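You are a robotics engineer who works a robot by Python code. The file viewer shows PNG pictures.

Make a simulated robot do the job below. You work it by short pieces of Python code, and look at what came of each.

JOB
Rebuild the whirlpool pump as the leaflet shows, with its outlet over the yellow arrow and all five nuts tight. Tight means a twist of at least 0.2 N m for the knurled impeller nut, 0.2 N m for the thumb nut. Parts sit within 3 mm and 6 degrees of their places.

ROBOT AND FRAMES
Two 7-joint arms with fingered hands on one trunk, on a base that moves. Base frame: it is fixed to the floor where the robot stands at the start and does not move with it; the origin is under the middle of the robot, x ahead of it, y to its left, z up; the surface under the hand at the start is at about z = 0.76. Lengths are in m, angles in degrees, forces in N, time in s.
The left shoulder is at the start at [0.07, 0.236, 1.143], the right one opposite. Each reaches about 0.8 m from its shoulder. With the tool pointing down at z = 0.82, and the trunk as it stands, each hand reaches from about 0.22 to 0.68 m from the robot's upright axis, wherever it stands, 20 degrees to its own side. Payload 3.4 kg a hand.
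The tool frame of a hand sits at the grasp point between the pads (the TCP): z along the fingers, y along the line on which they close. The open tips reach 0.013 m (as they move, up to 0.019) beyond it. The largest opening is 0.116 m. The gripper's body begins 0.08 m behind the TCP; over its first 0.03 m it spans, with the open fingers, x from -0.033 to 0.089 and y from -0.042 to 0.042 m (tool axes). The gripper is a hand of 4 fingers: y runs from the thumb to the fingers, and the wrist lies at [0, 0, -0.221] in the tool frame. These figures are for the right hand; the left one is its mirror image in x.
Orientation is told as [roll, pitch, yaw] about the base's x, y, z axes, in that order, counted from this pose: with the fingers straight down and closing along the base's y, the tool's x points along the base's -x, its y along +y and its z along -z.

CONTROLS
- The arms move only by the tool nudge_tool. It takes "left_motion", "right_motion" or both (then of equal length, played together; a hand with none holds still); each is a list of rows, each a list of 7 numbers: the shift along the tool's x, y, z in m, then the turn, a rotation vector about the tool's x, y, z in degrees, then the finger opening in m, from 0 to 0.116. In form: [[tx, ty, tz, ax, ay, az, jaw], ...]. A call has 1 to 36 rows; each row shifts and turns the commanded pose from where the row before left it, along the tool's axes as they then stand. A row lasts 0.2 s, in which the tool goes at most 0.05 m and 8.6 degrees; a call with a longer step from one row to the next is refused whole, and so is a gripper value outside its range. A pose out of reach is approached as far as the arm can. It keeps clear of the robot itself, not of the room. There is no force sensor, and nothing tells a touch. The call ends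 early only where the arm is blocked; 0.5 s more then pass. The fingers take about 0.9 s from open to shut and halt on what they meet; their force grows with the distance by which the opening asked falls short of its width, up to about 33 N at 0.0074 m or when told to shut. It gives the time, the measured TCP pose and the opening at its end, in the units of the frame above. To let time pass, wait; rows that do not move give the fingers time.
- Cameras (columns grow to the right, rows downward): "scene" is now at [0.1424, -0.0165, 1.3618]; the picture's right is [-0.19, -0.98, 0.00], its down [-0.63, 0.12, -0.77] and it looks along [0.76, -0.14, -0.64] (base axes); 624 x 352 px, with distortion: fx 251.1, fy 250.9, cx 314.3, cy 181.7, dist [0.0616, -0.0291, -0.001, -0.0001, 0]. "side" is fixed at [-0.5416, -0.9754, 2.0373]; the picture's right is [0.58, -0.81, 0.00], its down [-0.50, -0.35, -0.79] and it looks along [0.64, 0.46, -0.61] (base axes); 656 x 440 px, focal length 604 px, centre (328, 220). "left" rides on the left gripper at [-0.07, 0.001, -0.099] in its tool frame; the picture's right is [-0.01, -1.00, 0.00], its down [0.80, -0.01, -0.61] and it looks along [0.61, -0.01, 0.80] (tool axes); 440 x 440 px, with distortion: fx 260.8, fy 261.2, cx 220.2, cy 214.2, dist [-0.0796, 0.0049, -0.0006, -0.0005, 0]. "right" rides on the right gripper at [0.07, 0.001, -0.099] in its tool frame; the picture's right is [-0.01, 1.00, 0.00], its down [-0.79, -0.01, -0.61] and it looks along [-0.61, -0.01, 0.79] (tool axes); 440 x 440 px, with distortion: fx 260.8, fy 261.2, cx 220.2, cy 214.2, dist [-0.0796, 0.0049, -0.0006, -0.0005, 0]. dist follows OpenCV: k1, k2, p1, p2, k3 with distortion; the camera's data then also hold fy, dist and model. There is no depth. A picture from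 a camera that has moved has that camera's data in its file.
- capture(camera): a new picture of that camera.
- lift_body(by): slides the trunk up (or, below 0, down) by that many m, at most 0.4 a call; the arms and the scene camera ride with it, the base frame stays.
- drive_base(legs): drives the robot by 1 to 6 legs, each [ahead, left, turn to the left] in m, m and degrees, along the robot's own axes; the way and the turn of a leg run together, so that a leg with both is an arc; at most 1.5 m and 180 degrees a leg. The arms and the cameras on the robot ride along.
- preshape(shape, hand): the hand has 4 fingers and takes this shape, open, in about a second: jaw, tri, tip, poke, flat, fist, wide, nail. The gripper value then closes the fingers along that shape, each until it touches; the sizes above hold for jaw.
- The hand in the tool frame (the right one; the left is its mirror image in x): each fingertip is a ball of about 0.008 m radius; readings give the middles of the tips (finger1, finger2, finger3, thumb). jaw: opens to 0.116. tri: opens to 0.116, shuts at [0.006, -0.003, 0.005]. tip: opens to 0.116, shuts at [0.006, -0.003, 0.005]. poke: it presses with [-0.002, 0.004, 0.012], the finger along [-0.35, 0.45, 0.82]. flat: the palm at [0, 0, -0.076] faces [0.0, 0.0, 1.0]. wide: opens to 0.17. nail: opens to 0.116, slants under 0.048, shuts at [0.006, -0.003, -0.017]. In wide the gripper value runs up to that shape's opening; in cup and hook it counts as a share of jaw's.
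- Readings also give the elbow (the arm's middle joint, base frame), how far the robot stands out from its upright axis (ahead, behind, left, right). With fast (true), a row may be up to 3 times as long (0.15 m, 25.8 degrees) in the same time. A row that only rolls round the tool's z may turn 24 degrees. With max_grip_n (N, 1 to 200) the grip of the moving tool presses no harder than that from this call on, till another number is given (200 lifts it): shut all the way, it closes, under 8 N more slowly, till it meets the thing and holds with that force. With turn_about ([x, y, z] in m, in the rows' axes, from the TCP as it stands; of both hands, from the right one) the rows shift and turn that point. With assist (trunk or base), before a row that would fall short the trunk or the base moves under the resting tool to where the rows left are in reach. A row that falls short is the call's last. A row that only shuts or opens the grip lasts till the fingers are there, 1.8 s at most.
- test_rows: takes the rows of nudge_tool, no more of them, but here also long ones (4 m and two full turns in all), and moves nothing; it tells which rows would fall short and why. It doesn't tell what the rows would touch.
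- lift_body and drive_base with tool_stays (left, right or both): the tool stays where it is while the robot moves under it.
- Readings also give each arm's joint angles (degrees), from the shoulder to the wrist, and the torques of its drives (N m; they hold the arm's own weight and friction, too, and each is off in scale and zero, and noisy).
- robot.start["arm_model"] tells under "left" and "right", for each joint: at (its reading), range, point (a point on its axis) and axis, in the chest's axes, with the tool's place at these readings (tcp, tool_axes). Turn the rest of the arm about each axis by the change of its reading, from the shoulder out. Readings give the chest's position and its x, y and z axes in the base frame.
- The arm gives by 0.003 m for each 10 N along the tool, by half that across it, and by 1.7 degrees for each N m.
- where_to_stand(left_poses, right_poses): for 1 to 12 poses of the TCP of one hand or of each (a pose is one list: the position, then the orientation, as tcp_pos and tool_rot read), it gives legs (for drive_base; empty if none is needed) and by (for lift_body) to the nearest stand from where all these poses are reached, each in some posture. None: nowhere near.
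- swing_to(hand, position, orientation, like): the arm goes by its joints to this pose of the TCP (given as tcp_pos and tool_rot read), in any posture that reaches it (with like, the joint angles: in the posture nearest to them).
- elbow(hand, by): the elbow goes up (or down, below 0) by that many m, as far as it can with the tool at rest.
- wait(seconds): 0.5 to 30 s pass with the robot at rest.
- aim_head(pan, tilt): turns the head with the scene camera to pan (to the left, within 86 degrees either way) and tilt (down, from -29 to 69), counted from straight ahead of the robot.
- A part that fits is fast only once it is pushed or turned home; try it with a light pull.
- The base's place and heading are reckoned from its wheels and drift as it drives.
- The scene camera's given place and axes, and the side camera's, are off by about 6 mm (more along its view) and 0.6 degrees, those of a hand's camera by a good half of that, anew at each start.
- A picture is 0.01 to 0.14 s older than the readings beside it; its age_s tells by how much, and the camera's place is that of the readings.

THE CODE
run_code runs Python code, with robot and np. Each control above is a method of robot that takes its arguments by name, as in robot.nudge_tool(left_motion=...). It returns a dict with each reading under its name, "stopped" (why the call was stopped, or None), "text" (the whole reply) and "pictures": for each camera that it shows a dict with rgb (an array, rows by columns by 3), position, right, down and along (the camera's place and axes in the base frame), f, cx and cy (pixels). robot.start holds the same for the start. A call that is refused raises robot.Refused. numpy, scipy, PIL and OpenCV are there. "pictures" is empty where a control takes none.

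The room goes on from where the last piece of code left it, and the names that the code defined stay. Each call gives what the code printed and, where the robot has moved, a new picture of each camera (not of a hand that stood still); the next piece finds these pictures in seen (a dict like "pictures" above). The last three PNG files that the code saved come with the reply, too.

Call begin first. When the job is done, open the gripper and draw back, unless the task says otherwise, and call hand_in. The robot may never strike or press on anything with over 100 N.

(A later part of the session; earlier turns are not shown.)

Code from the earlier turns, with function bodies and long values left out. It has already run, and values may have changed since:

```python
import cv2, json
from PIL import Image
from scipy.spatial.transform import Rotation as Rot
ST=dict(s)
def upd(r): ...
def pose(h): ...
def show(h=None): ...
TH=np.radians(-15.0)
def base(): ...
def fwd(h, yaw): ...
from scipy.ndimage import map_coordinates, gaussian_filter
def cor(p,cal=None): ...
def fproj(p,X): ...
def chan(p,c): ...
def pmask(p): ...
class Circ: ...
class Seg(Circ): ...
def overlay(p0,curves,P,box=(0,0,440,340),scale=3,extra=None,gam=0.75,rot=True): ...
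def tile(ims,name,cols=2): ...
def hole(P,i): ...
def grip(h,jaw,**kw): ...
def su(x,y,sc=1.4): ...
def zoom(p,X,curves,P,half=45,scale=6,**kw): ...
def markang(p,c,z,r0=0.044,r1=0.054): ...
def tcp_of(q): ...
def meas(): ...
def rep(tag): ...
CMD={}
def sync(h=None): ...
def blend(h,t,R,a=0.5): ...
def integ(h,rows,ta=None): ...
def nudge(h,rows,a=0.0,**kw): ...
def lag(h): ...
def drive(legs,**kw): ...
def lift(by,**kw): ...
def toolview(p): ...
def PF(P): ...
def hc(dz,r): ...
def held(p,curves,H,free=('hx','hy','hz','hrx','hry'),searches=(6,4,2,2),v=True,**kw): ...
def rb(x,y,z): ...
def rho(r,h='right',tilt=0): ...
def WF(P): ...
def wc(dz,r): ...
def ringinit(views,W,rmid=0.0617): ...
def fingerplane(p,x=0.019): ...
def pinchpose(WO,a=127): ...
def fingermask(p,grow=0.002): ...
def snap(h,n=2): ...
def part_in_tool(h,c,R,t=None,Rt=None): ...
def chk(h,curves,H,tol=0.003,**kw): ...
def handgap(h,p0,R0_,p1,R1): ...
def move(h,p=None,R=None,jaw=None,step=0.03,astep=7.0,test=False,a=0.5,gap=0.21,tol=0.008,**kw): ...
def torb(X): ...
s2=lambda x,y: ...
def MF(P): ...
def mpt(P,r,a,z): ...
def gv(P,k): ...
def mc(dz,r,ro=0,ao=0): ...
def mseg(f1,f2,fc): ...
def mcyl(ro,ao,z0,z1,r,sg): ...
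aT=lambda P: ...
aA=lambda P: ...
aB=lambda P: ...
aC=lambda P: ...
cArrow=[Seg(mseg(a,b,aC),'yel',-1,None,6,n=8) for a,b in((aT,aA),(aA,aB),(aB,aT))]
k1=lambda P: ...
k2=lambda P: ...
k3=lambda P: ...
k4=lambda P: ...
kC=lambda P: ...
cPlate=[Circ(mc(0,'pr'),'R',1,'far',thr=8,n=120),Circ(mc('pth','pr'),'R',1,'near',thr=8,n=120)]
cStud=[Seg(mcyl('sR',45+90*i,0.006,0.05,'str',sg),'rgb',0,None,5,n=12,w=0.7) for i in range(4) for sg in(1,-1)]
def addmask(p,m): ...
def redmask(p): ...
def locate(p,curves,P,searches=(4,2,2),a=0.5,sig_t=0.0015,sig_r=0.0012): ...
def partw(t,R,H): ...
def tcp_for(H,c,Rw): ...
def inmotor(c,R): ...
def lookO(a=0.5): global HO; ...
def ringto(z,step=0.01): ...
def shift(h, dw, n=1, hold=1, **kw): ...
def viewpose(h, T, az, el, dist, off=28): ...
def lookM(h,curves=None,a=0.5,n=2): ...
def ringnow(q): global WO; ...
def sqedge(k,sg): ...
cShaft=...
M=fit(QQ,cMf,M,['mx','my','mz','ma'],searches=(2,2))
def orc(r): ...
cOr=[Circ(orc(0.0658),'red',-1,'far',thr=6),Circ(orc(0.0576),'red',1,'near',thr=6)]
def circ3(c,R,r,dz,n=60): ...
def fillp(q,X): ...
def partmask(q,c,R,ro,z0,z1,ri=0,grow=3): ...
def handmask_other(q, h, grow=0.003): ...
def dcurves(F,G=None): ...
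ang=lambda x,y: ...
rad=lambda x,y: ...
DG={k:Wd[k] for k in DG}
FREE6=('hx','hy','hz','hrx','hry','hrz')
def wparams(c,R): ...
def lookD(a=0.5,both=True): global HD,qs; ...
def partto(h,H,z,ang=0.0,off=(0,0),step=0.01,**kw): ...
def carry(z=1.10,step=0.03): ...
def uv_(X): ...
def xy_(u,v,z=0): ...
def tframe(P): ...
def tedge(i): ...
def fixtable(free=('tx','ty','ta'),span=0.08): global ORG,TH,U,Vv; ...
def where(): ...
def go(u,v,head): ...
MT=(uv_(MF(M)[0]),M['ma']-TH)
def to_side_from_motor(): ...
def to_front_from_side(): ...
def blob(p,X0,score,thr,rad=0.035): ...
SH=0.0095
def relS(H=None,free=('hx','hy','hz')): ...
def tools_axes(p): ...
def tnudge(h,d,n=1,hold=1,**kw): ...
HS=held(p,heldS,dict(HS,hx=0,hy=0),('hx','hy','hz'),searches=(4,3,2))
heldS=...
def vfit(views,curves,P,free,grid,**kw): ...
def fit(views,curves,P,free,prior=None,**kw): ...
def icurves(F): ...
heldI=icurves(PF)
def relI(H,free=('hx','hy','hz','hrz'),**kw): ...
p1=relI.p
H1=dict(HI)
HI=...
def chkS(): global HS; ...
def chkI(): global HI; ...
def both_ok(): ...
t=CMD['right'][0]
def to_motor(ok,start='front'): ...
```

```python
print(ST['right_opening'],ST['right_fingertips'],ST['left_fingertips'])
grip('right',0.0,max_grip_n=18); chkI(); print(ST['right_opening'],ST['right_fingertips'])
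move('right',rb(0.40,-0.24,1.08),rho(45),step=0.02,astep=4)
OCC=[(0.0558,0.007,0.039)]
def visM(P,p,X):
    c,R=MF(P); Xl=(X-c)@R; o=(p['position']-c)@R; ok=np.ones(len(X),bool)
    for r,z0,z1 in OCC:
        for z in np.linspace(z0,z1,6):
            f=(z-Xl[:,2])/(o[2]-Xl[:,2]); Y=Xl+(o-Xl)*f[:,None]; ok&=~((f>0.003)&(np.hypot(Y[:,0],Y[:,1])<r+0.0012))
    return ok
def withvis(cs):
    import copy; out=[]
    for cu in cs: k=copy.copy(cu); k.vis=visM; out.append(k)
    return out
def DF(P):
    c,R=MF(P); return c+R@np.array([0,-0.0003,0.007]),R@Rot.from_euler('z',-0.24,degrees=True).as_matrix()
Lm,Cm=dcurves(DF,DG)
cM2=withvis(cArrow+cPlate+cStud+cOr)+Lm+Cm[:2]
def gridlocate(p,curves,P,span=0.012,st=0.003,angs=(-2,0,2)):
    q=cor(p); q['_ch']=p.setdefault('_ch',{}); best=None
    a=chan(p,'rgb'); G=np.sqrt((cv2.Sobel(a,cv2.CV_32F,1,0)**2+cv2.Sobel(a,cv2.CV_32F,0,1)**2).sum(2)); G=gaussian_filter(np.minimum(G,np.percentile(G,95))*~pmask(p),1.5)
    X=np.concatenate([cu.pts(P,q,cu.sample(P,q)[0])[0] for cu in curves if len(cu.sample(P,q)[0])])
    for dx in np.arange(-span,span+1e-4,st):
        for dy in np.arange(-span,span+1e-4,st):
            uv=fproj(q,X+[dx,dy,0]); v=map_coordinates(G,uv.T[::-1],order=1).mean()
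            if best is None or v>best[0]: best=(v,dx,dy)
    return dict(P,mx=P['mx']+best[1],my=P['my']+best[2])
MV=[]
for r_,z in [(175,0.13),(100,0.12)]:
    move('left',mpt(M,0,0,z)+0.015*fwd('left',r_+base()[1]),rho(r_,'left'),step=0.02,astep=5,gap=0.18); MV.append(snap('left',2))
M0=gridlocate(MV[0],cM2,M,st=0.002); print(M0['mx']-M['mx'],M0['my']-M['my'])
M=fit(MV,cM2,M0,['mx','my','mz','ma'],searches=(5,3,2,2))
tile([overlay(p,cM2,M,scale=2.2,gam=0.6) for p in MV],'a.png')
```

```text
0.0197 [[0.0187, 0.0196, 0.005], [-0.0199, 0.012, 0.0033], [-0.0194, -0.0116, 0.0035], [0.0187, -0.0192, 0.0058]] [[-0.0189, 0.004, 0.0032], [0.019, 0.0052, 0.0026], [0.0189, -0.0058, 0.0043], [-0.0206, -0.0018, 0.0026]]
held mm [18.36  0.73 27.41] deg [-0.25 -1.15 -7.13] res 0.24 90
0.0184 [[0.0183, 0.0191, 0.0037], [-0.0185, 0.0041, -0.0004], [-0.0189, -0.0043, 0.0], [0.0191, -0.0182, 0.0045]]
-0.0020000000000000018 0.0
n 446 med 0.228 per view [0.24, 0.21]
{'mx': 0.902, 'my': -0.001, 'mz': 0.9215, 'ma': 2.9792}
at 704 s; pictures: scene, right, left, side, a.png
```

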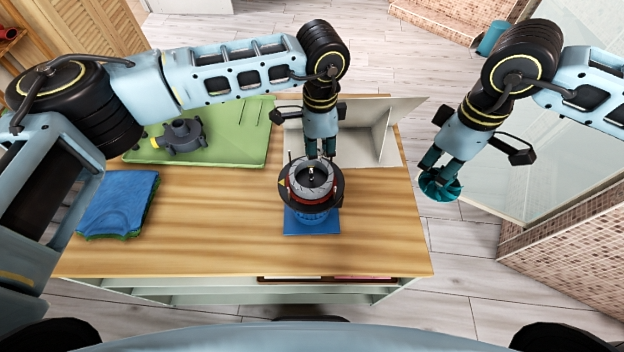

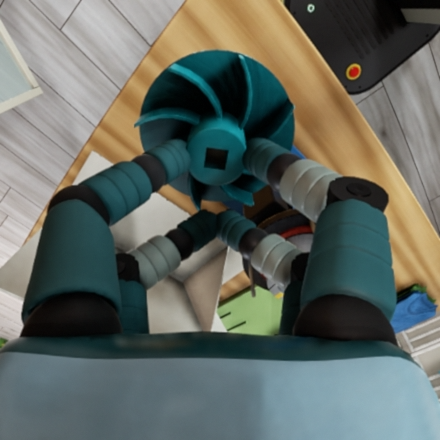

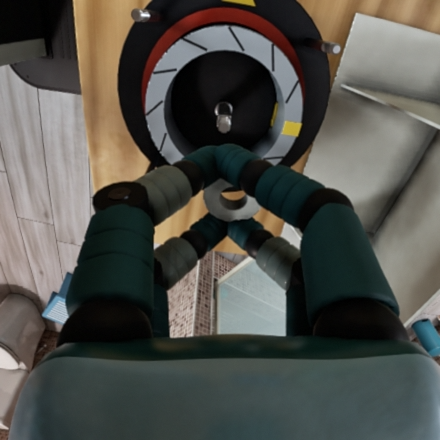

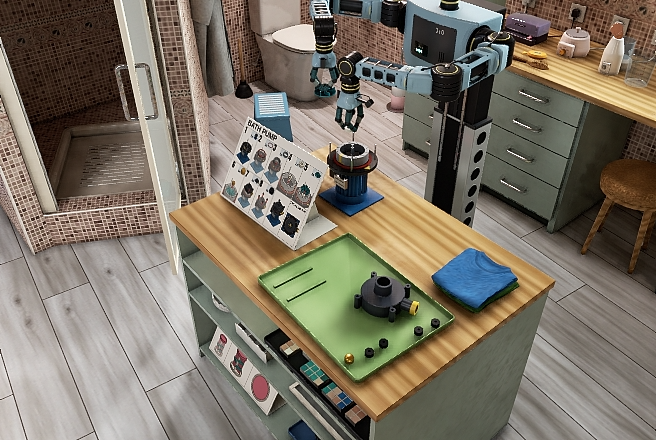

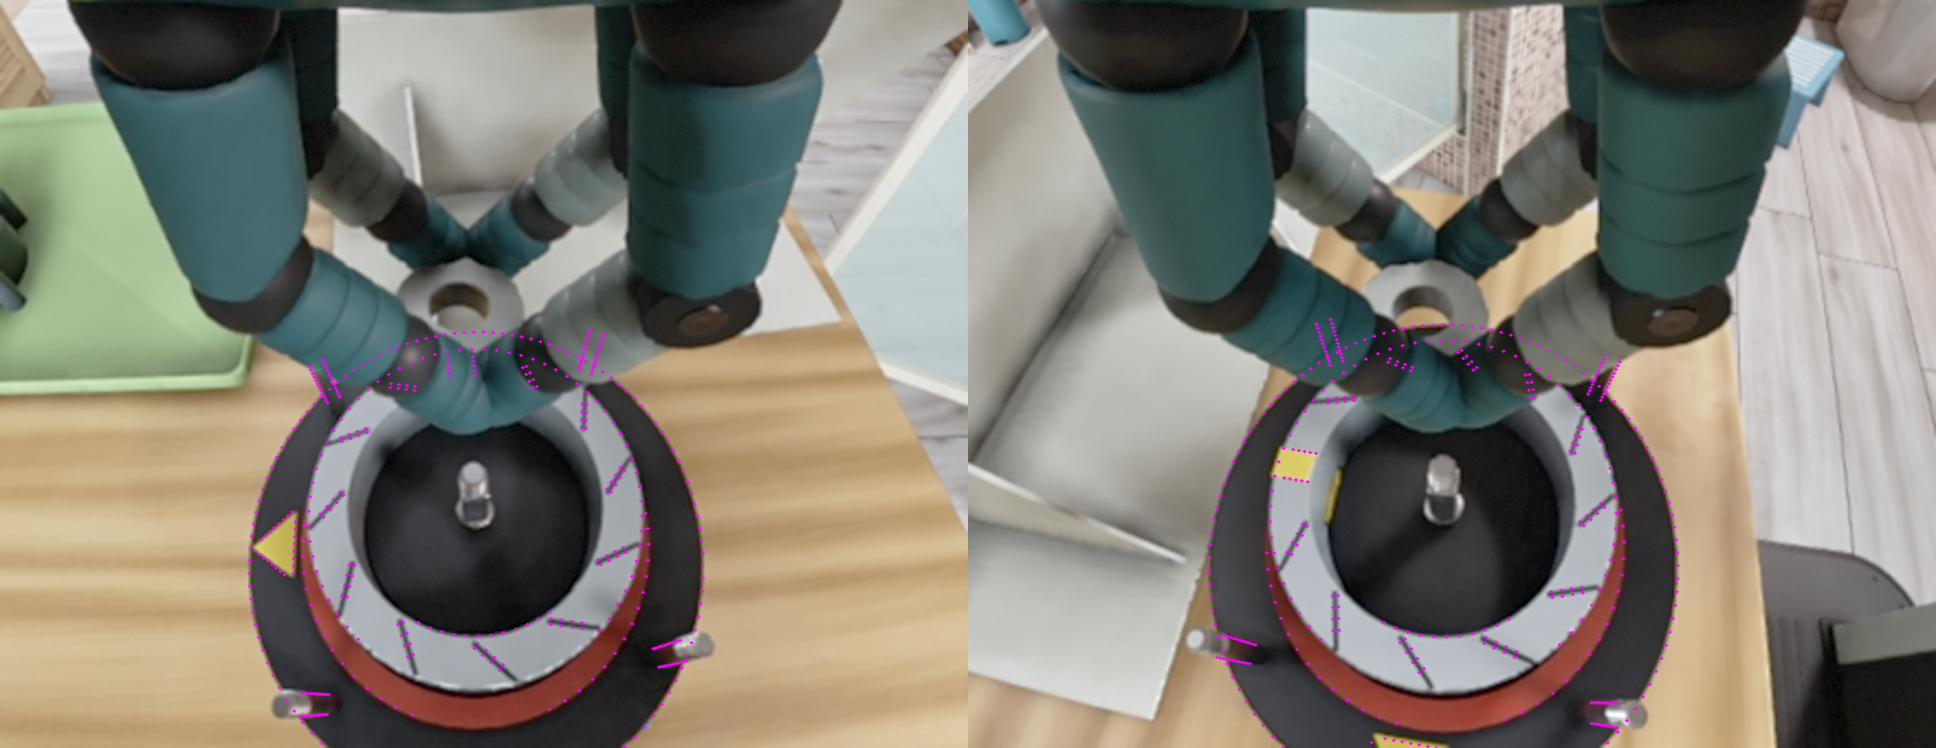

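```python
def lookS(a=0.5):
    global HS
    p=snap('left',2); m0=p['mask']; p['mask']=fingermask(p,-0.0005)
    HS=held(p,heldS[:1]+(heldS[1:2] if lookS.hole else []),dict(HS,hz=0.0082),('hx','hy'),searches=(3,2,2),v=False); nS=len(np.concatenate(fit.r))
    c,R=partw(*p['tcp'],HS); p['mask']=m0|partmask(cor(p),c,R,0.0149,0,SH)
    t,Rt=locate(p,cM2,M,a=a); c,R=partw(t,Rt,HS); d,tl,an=inmotor(c,R); lookS.q=locate.q
    print('seal',np.round(d*1e3,2),'in hand',np.round([HS['hx']*1e3,HS['hy']*1e3],2),nS,'res %.2f'%locate.m,'lag',lag('left')[0]); return c,d
lookS.hole=True
HS.update(hrx=0,hry=0,hrz=0)
def sealto(z,step=0.008):
    R=rho(165,'left'); move('left',mpt(M,0,0,z)-R@PF(HS)[0],R,step=step,astep=5,a=0,gap=0.18)
sealto(0.10,0.02); c,d=lookS()
sealto(0.075); c,d=lookS()
sealto(0.064,0.004); c,d=lookS()
for i in range(5):
    if np.hypot(*d[:2])<0.0007: break
    e=mpt(M,0,0,0.064)-c; e[2]*=0.5; shift('left',0.7*e); c,d=lookS(0.0)
Image.fromarray(zoom(lookS.q,mpt(M,0,0,0.065),[],M,70,7,extra=[mpt(M,0,0,0.06),c,c+[0,0,SH]])).save('a.png')
```

```text
seal [ 0.56 -0.83 98.89] in hand [ 0.43 -1.09] 15 res 0.19 lag [ 1.  -0.5 -1. ]
seal [ 1.52  2.05 74.58] in hand [ 0.29 -3.58] 27 res 0.19 lag [ 1.8 -0.1 -0.3]
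seal [-1.63 -0.13 64.46] in hand [-1.74 -3.48] 37 res 0.21 lag [ 0.4 -0.5  0.6]
seal [-1.45 -0.28 63.86] in hand [-1.76 -3.49] 37 res 0.18 lag [ 2.2 -1.6  0.1]
seal [ 0.49  0.26 64.25] in hand [-1.76 -3.5 ] 35 res 0.21 lag [ 0.8 -0.   0.2]
at 711 s; pictures: scene, left, side, a.png
```

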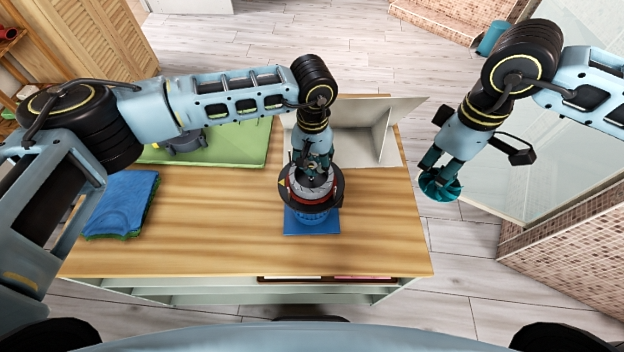

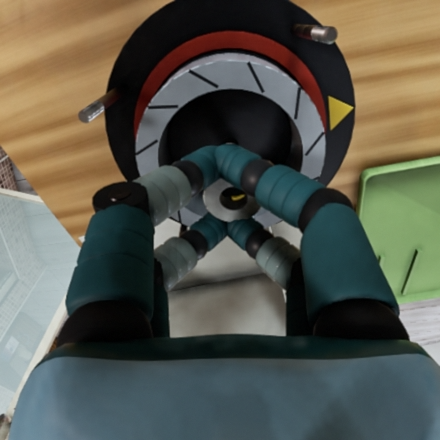

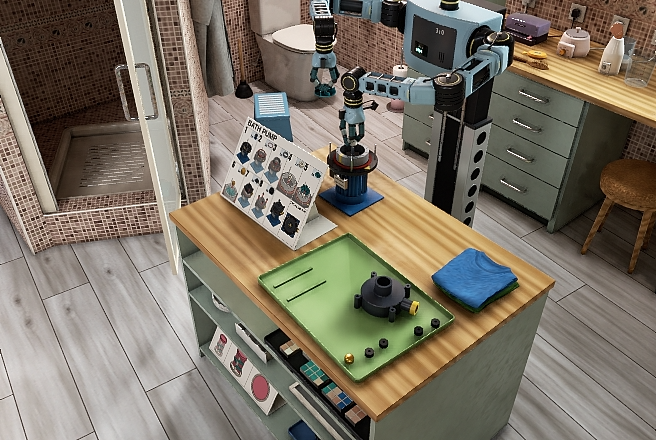

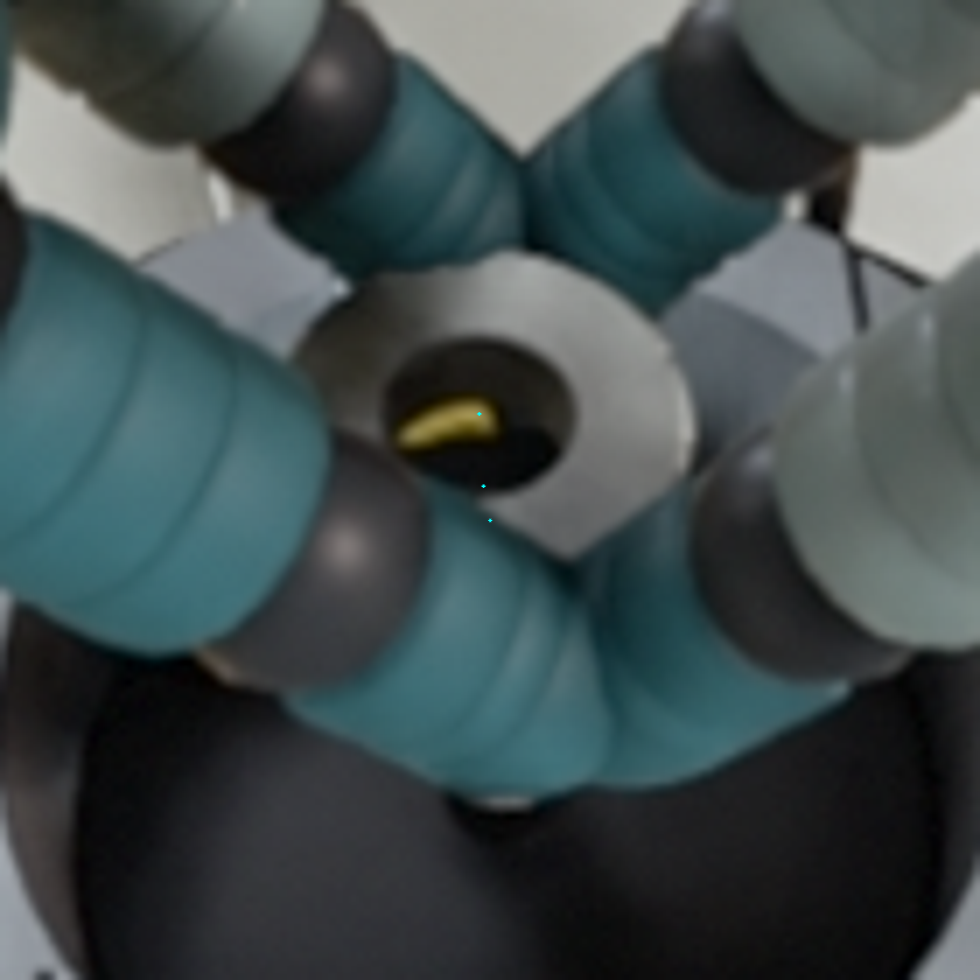

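```python
p=snap('left',4); p['mask']=fingermask(p,-0.001)
hS=[Circ(hc(SH,0.0149),'rgb',0,None,thr=3,n=120),Circ(hc(SH,0.0068),'lum',1,None,thr=2,n=48)]
H1=held(p,hS,HS,('hx','hy','hz'),searches=(3,2,2)); H2=held(p,hS,H1,('hx','hy','hz','hrx','hry'),searches=(2,2))
print(ST['left_fingertips'])
tile([overlay(toolview(p),hS,H,box=(180,150,280,250),scale=8,gam=0.6) for H in(H1,H2)],'a.png')
```

```text
held mm [-0.8  -3.52  9.56] deg [0. 0. 0.] res 0.22 81
held mm [-1.49 -3.71  9.  ] deg [-1.6  -2.22  0.  ] res 0.24 82
[[-0.0188, 0.0069, 0.0053], [0.0185, 0.0054, 0.004], [0.0193, -0.0058, 0.0044], [-0.0218, -0.001, 0.0027]]
at 711 s; pictures: a.png
```

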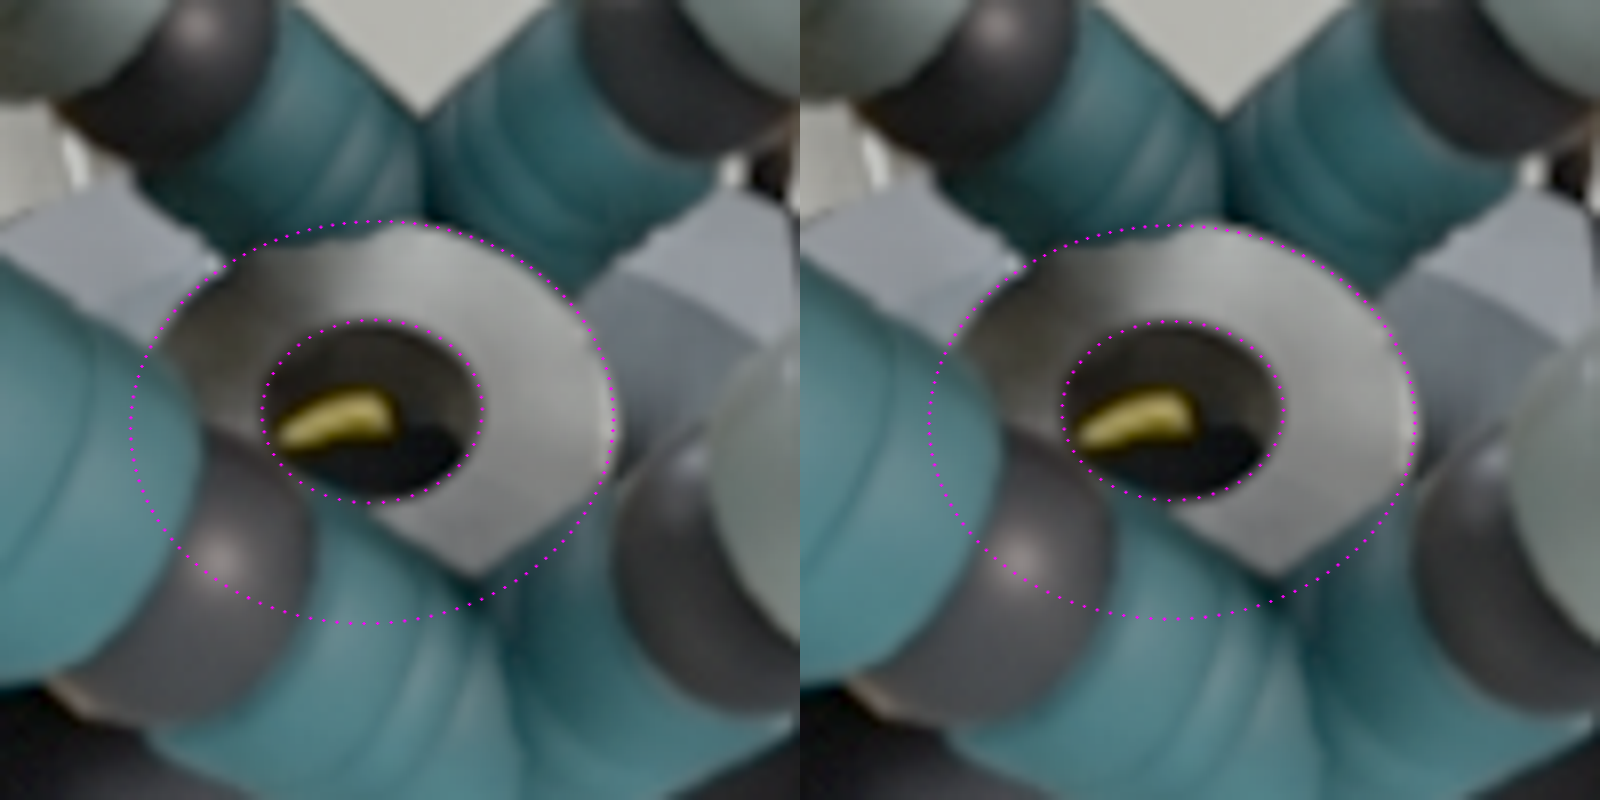

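```python
def lookS(a=0.5):
    global HS
    p=snap('left',2); m0=p['mask']; p['mask']=fingermask(p,-0.001)
    if lookS.hole is False: p['mask']|=fillp(cor(p),np.r_[circ3(*MF(M),0.0062,0.02),circ3(*MF(M),0.0062,0.062)])
    HS=held(p,hS,dict(HS,hz=0.0093),('hx','hy'),searches=(3,2,2),v=False); nS=len(np.concatenate(fit.r))
    c,R=partw(*p['tcp'],HS); p['mask']=m0|partmask(cor(p),c,R,0.0149,0,SH)
    t,Rt=locate(p,cM2,M,a=a); c,R=partw(t,Rt,HS); d,tl,an=inmotor(c,R); lookS.q=locate.q
    print('seal',np.round(d*1e3,2),'in hand',np.round([HS['hx']*1e3,HS['hy']*1e3],2),nS,'res %.2f'%locate.m,'lag',lag('left')[0]); return c,d
lookS.hole=True; HS=dict(H1)
c,d=lookS(0); ims=[]
e=mpt(M,0,0,0.056)-c; shift('left',e,3); c,d=lookS(0); ims.append(zoom(lookS.q,c,[],M,50,7,extra=[mpt(M,0,0,0.06),c+[0,0,SH]]))
e=mpt(M,0,0,0.050)-c; e[:2]*=0.7; shift('left',e,3); lookS.hole=False; c,d=lookS(0); ims.append(zoom(lookS.q,c,[],M,50,7,extra=[mpt(M,0,0,0.06),c+[0,0,SH]]))
tile(ims,'a.png')
```

```text
seal [ 1.22  0.04 63.15] in hand [-0.99 -3.51] 81 res 0.20 lag [ 0.8 -0.   0.2]
seal [ 0.62 -0.23 56.58] in hand [-1.01 -3.51] 74 res 0.22 lag [1.  0.7 1. ]
seal [-0.35 -1.44 49.35] in hand [-1.3  -3.53] 40 res 0.23 lag [ 1.2  0.8 -0.4]
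at 713 s; pictures: scene, left, side, a.png
```

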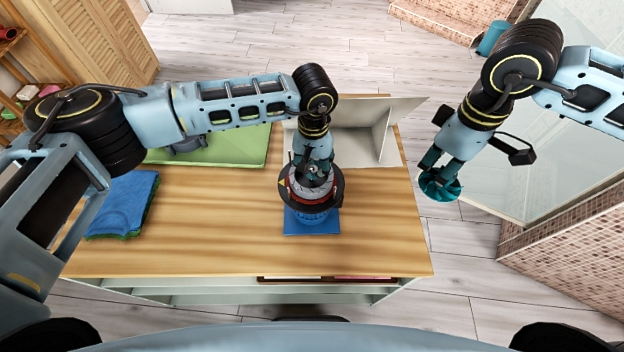

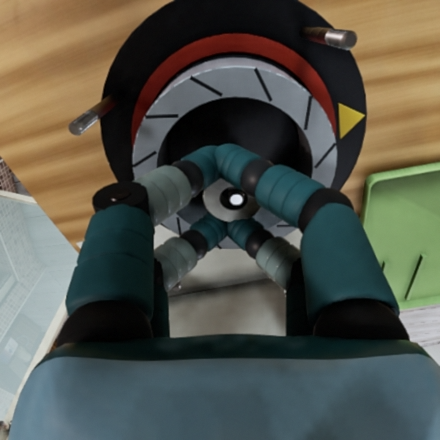

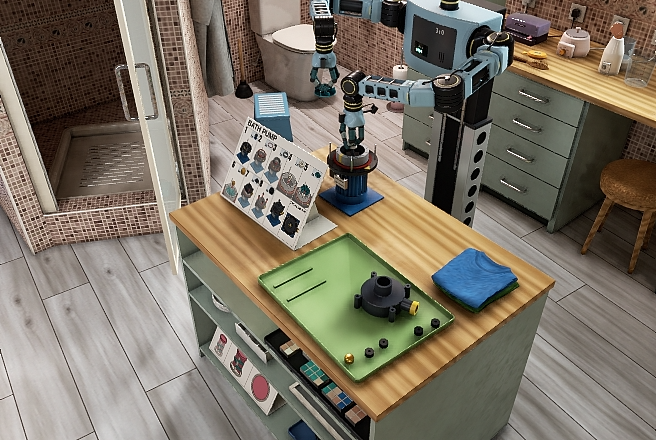

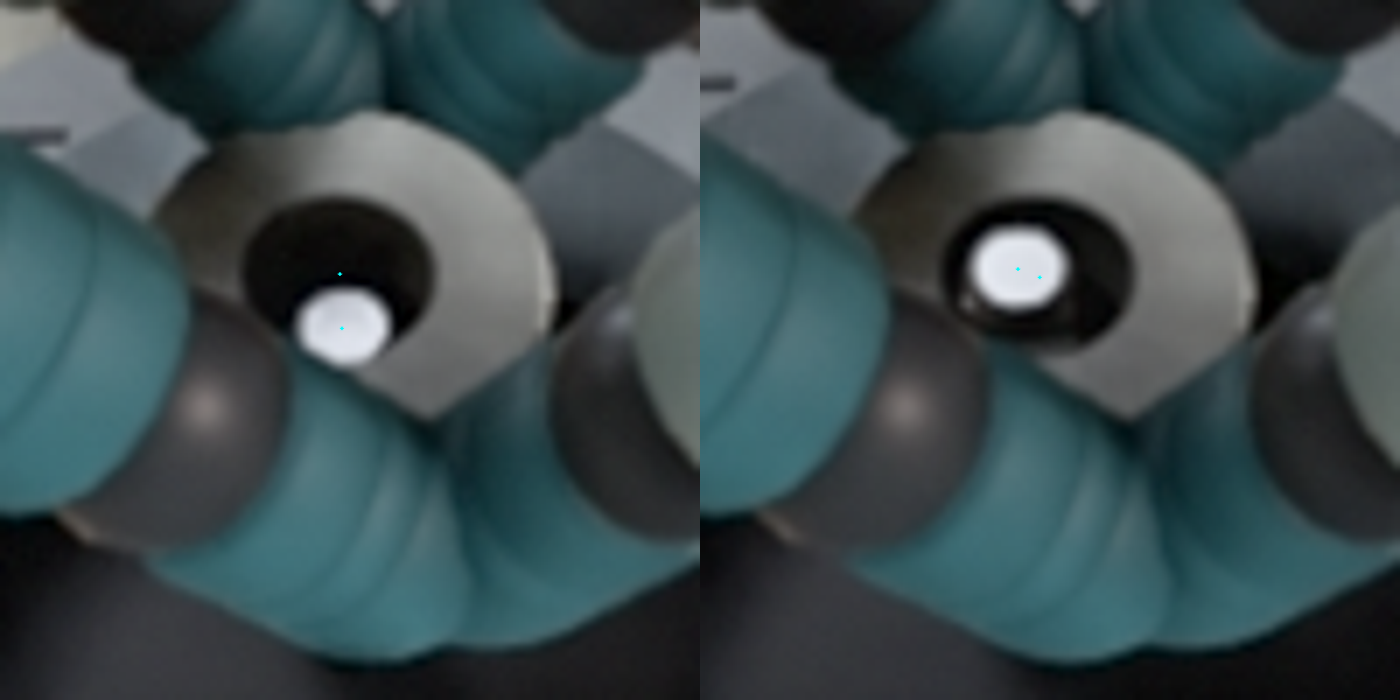

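```python
for i in range(5):
    if np.hypot(*d[:2])<0.0005: break
    e=mpt(M,0,0,0.050)-c; e[2]*=0.5; shift('left',0.7*e); c,d=lookS(0.0)
for z in (0.045,0.038,0.031,0.025):
    e=mpt(M,0,0,z)-c; e[:2]*=0.5; shift('left',e,3); c,d=lookS(0)
    if d[2]>z+0.003: print('held up'); break
Image.fromarray(zoom(lookS.q,c,[],M,90,5)).save('a.png')
```

```text
seal [-1.19  0.5  48.48] in hand [-1.28 -3.47] 39 res 0.21 lag [ 1.   0.  -0.6]
seal [ 0.11  0.25 49.12] in hand [-1.43 -3.51] 38 res 0.24 lag [ 0.1  0.2 -0.3]
seal [-0.12  0.65 46.09] in hand [-0.89 -3.44] 42 res 0.22 lag [ 2.  -1.6  0.1]
seal [-0.11  0.61 37.65] in hand [-1.16 -3.53] 36 res 0.27 lag [ 2.  -1.4  1. ]
seal [-0.32  0.3  30.94] in hand [-1.53 -3.42] 36 res 0.27 lag [ 1.4  0.2 -1.1]
seal [ 0.37  0.18 25.43] in hand [-1.43 -3.43] 36 res 0.27 lag [ 0.2 -0.9 -0.2]
at 718 s; pictures: scene, left, side, a.png
```

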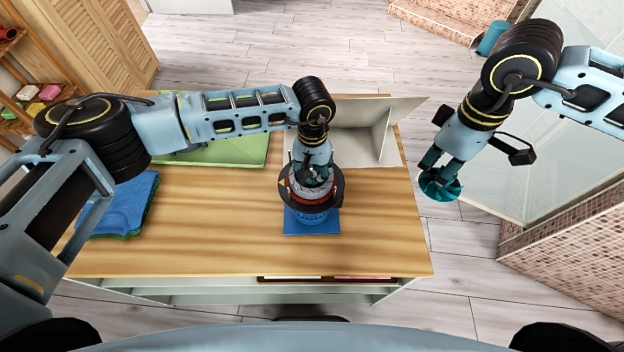

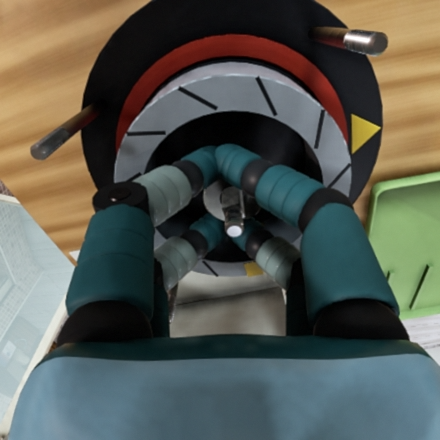

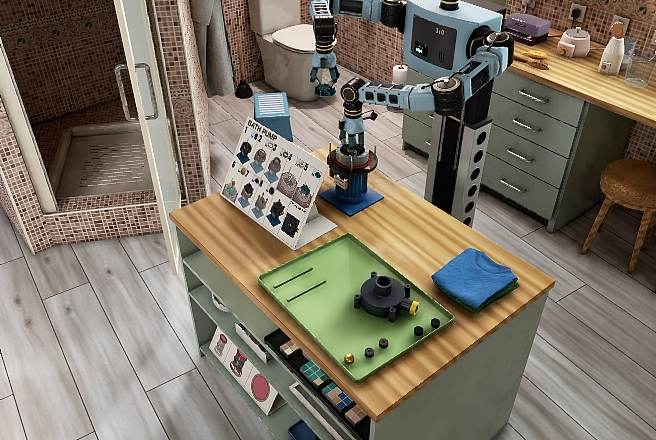

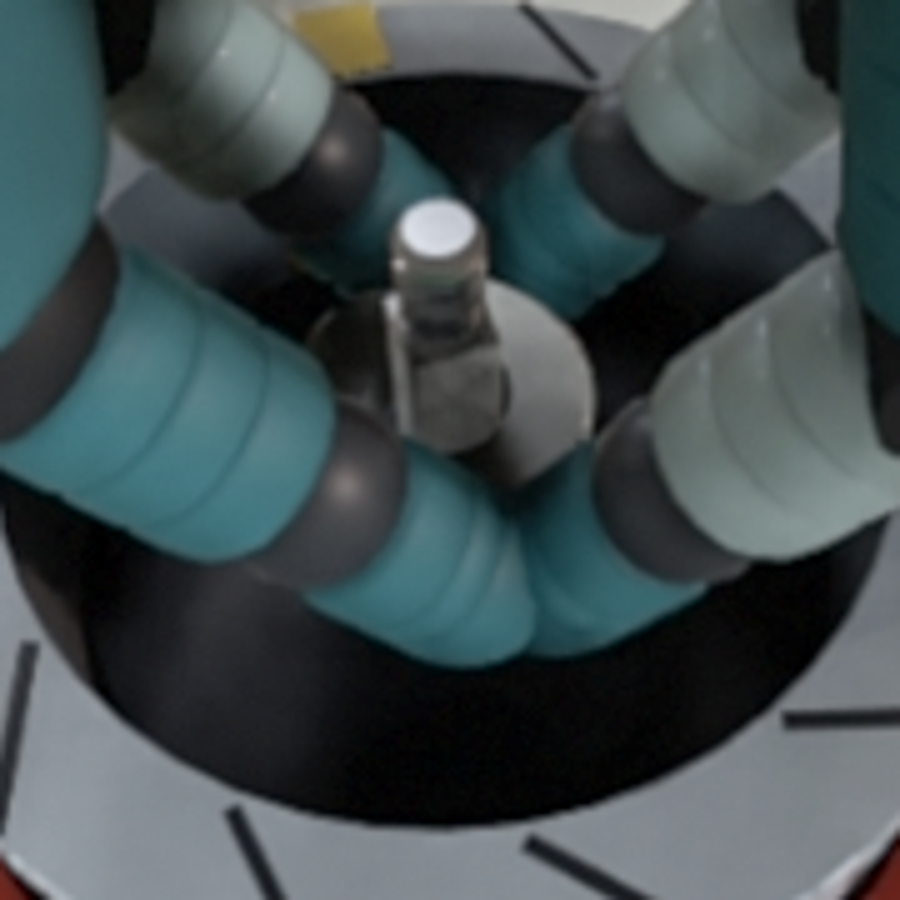

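```python
grip('left',0.018); upd(robot.wait(seconds=0.8)); print(ST['left_fingertips'])
shift('left',[0,0,0.06],6); grip('left',0.116)
def lookM2(h,curves=None,a=0.5,n=2):
    p=snap(h,n); t,R=locate(p,curves or cM2,M,a=a); return locate.q
q1=lookM2('left',n=3)
move('left',mpt(M,0,0,0.095),rho(75,'left'),gap=0.18); q2=lookM2('left',n=3)
cSw=[Circ(mc('sealz',0.0149),'lum',-1,None,thr=4,n=72)]
M['sealz']=0.0195
Ms=fit([q1,q2],cSw,M,['sealz'],searches=(8,4,2))
tile([zoom(q,mpt(M,0,0,0.025),cSw,Ms,70,6) for q in(q1,q2)],'a.png')
```

```text
[[-0.0192, 0.0185, 0.0047], [0.0197, 0.0168, 0.004], [0.0188, -0.0172, 0.0047], [-0.0189, -0.0172, 0.0051]]
n 131 med 0.232 per view [0.18, 0.29]
{'sealz': 0.0212}
at 726 s; pictures: scene, left, side, a.png
```

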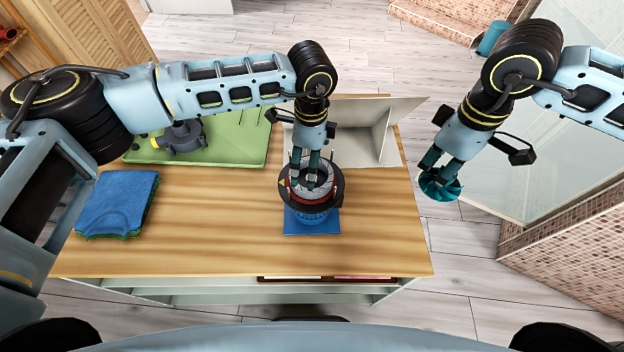

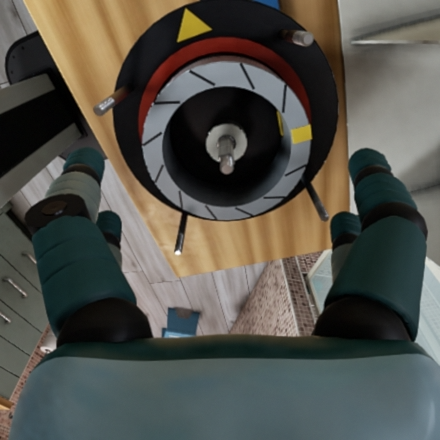

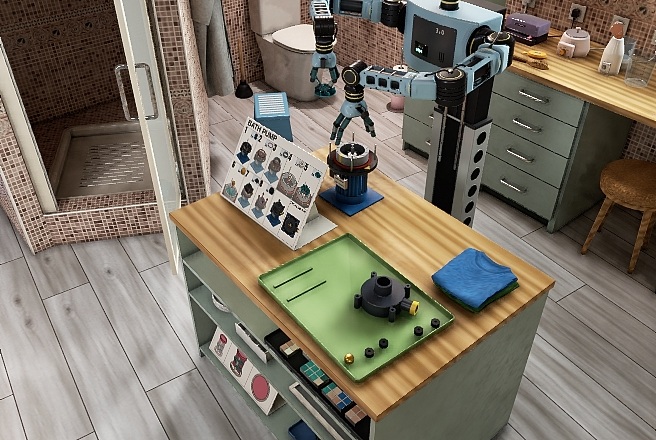

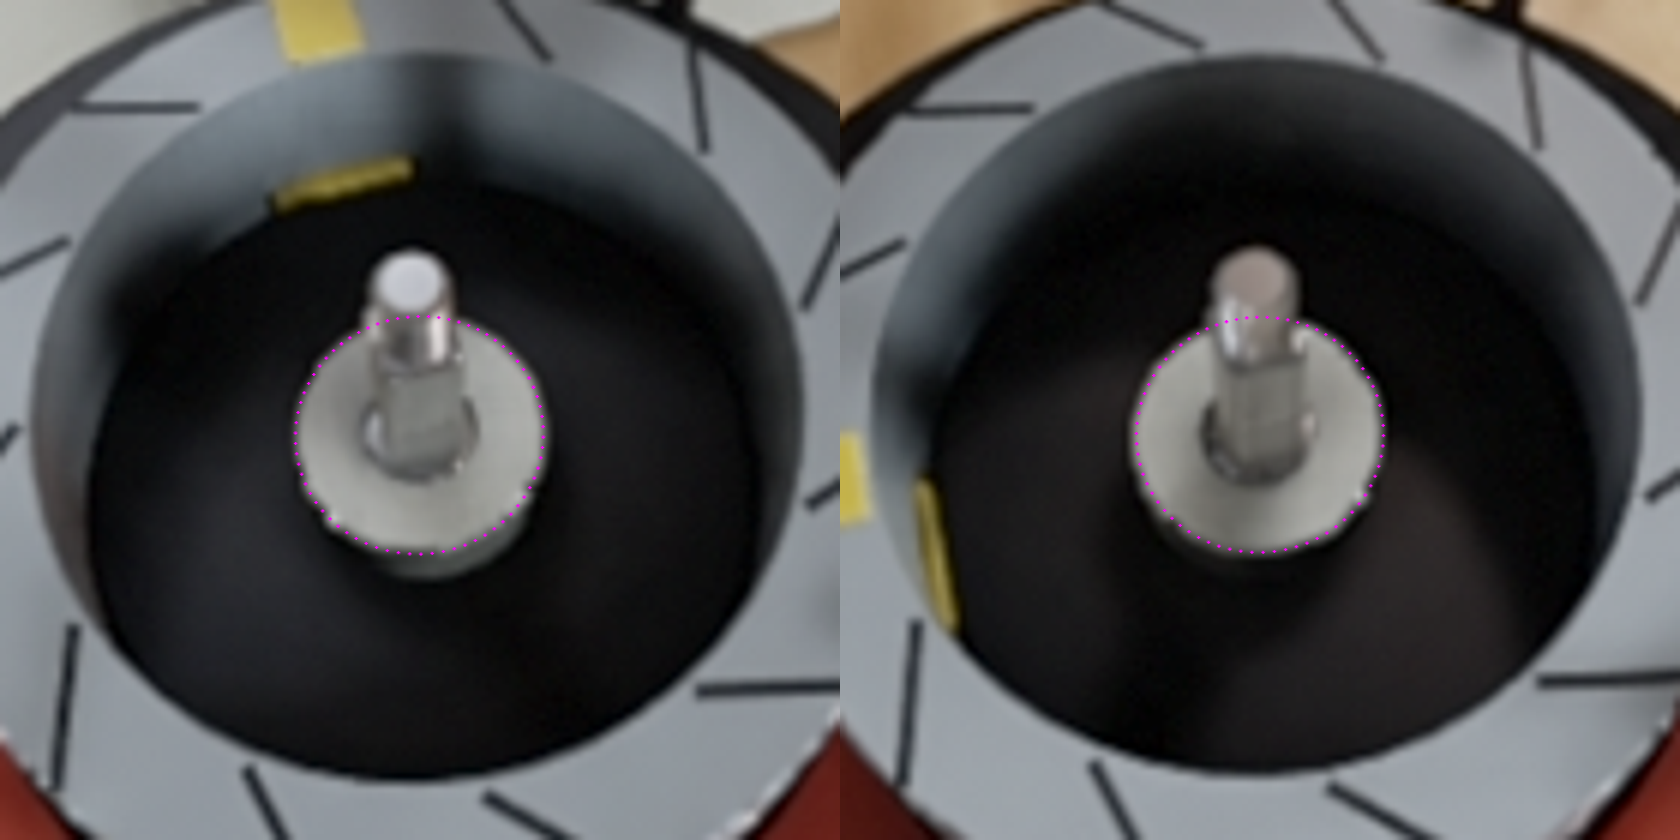

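```python
import inspect
show()
print(M, HI)
```

```text
left [0.9038, -0.0032, 1.0163] [-0.1, -0.2, -116.5] open 0.1161 jaw q [84.6, 15.0, -90.9, 85.8, -95.3, 87.3, 55.7]
right [1.0206, 0.2207, 1.0815] [0.2, -0.1, -146.3] open 0.0179 jaw q [92.5, 66.9, -88.4, 123.1, -87.1, 92.4, 101.2]
base [1.3656, -0.0941, 168.6] chest z 1.2806 t 725.8
{'mx': np.float64(0.9020074520069238), 'my': np.float64(-0.0010353305347545396), 'mz': np.float64(0.9215279948018185), 'ma': np.float64(2.9791695137948935), 'pr': np.float64(0.08807008149211017), 'pth': np.float64(-0.009757003365550004), 's1r': 0.0568, 's1z': 0.006, 's2r': 0.0415, 's2z': 0.01, 'sR': np.float64(0.07729787099834368), 'str': np.float64(0.002807660426888011), 'stz': np.float64(0.06109922647098881), 'kz': 0.0115, 'kro': np.float64(0.05508084521402614), 'kri': np.float64(0.041991315438642415), 'ka': np.float64(13.201566869429657), 'at': 0.0875, 'ab': 0.072, 'aa': 11.0, 'shz': np.float64(0.05993464061940631), 'shr': np.float64(0.004165078141574988), 'sqh': 0.0042, 'sqa': 0.0, 'sqz': 0.0475, 'colz': 0.02, 'colr': 0.006, 'rz': 0.006, 'rz0': 0.0, 'orx': -0.0007, 'ory': 0.0002, 'orz': 0.0062, 'sealz': 0.0195} {'hx': np.float64(0.018359424196936053), 'hy': np.float64(0.0007316759244758869), 'hz': np.float64(0.027405143506639522), 'hrx': np.float64(-0.004281233286001731), 'hry': np.float64(-0.02002464766208819), 'hrz': np.float64(-0.12441535450067073)}
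at 726 s; pictures: none, as the robot has not moved
```

```python
print(torb(mpt(M,0,0,0)), torb(pose('left')[0]), torb(pose('right')[0]))
t=CMD['left'][0]
move('left',[t[0],t[1],1.09],step=0.025)
move('left',rb(0.38,0.22,1.11),rho(110,'left'),step=0.03)
chkI()
show()
print([ (c.name,c.ch,c.pol) for c in heldI])
print([ (c.name,c.ch,c.pol) for c in cM2])
print(len(OCC))
im=overlay(toolview(relI.p),heldI,HI,box=(60,60,380,340),scale=3)
tile([im],'a.png',1)
```

```text
[0.4728 0.0004 0.9215] [0.4707 0.0022 1.0163] [ 0.4004 -0.2404  1.0815]
held mm [18.3   0.83 27.43] deg [ 0.42 -1.17 -8.29] res 0.17 92
left [0.9493, -0.2365, 1.1127] [0.0, 0.4, -81.4] open 0.1161 jaw q [92.9, 65.8, -81.9, 126.7, -82.6, 97.5, 81.4]
right [1.0213, 0.2189, 1.0807] [0.2, 0.0, -146.4] open 0.0179 jaw q [92.7, 66.8, -88.2, 122.8, -86.8, 92.8, 101.1]
base [1.3656, -0.0941, 168.6] chest z 1.2789 t 729.1
[('', 'G', -1), ('', 'teal', -1), ('', 'teal', -1), ('', 'G', 1), ('', 'G', 1), ('', 'G', 1), ('', 'G', 1)]
[('', 'yel', -1), ('', 'yel', -1), ('', 'yel', -1), ('', 'R', 1), ('', 'R', 1), ('', 'rgb', 0), ('', 'rgb', 0), ('', 'rgb', 0), ('', 'rgb', 0), ('', 'rgb', 0), ('', 'rgb', 0), ('', 'rgb', 0), ('', 'rgb', 0), ('', 'red', -1), ('', 'red', 1), ('', 'lum', 1), ('', 'lum', 1), ('', 'lum', 1), ('', 'lum', 1), ('', 'lum', 1), ('', 'lum', 1), ('', 'lum', 1), ('', 'lum', 1), ('', 'lum', 1), ('', 'lum', 1), ('', 'lum', 1), ('', 'lum', 1), ('', 'lum', 1), ('', 'lum', 1), ('', 'lum', 1), ('', 'lum', 1), ('', 'lum', 1), ('', 'lum', 1), ('', 'lum', 1), ('', 'lum', 1), ('', 'lum', 1), ('', 'lum', 1), ('', 'yel', -1), ('', 'yel', -1), ('', 'rgb', 0), ('', 'rgb', 0)]
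1
at 729 s; pictures: scene, left, side, a.png
```

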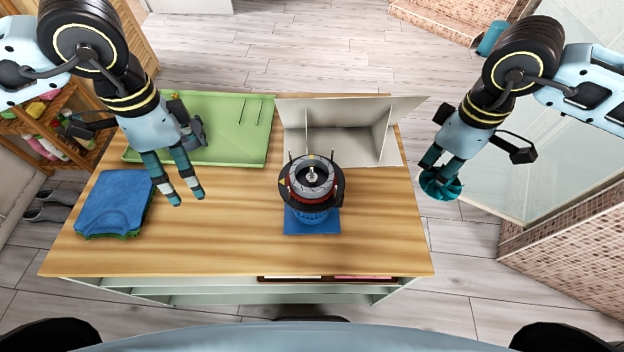

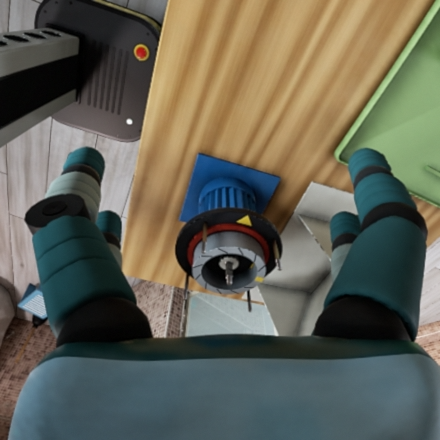

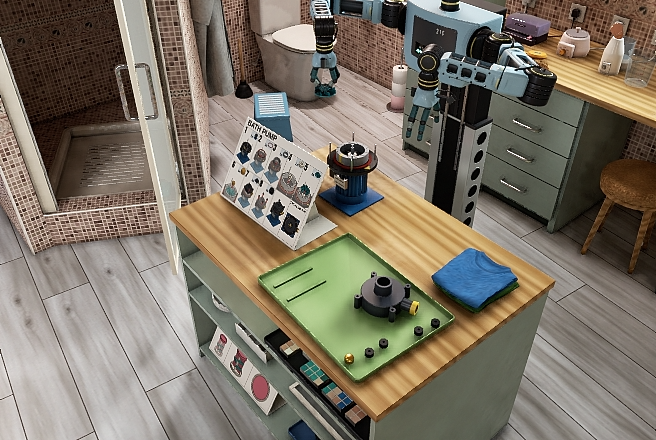

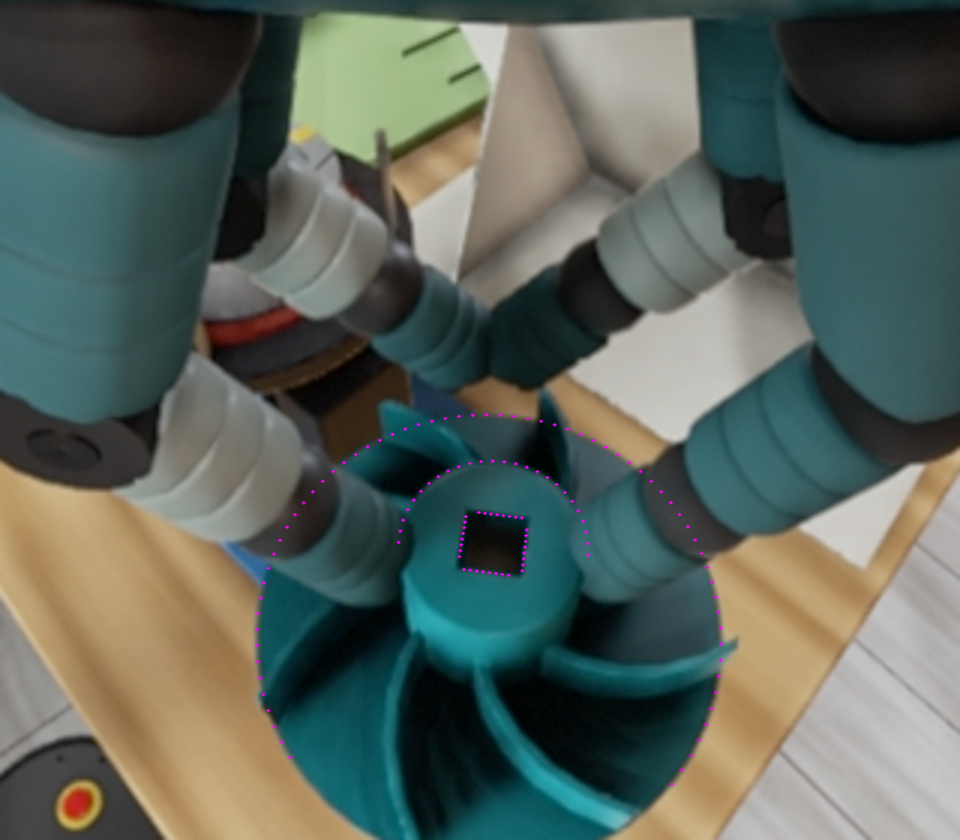

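```python
hd=base()[1]
T=mpt(M,0,0,0.045)
for az,el,dist in [(-60,50,0.2),(-75,45,0.2),(-45,50,0.2)]:
    p,R=viewpose('left',T,hd+az,el,dist)
    print(torb(p),move('left',p,R,test=True))
p,R=viewpose('left',T,hd-60,50,0.2)
print(p-T)
```

```text
[0.4577 0.0319 1.0304] every row is in reach gap 0.280
[0.465  0.0399 1.0272] every row is in reach gap 0.289
[0.4501 0.0269 1.0304] every row is in reach gap 0.274
[ 0.0086 -0.0338  0.0639]
at 729 s; pictures: scene, side
```

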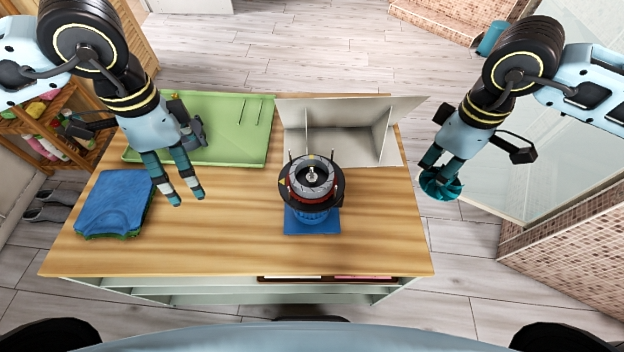

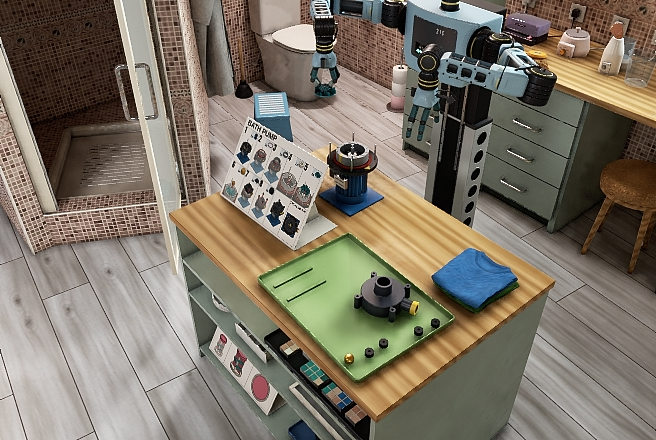

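```python
p,R=viewpose('left',T,hd-50,50,0.195)
move('left',p,R)
q=lookM2('left')
print(locate.x,locate.m)
def sqc(i,z):
    def fn(P,p):
        c,R=MF(P); a=np.radians(P['sqa']+90*i); n=R@[np.cos(a),np.sin(a),0]; t=R@[-np.sin(a),np.cos(a),0]
        o=c+R[:,2]*z+n*P['sqh']; return o-t*P['sqh'],o+t*P['sqh'],n
    return fn
cSq=[Seg(sqc(i,M['sqz']),'lum',0,n=8,mar=0.0) for i in range(4)]
tile([zoom(q,mpt(M,0,0,0.042),[],M,half=35,scale=10),zoom(q,mpt(M,0,0,0.042),cSq+cShaft,M,half=35,scale=10)],'a.png',2)
```

```text
[-0.0005  0.0011  0.0008 -0.0046 -0.001  -0.0011] 0.22813407659019275
at 731 s; pictures: scene, left, side, a.png
```

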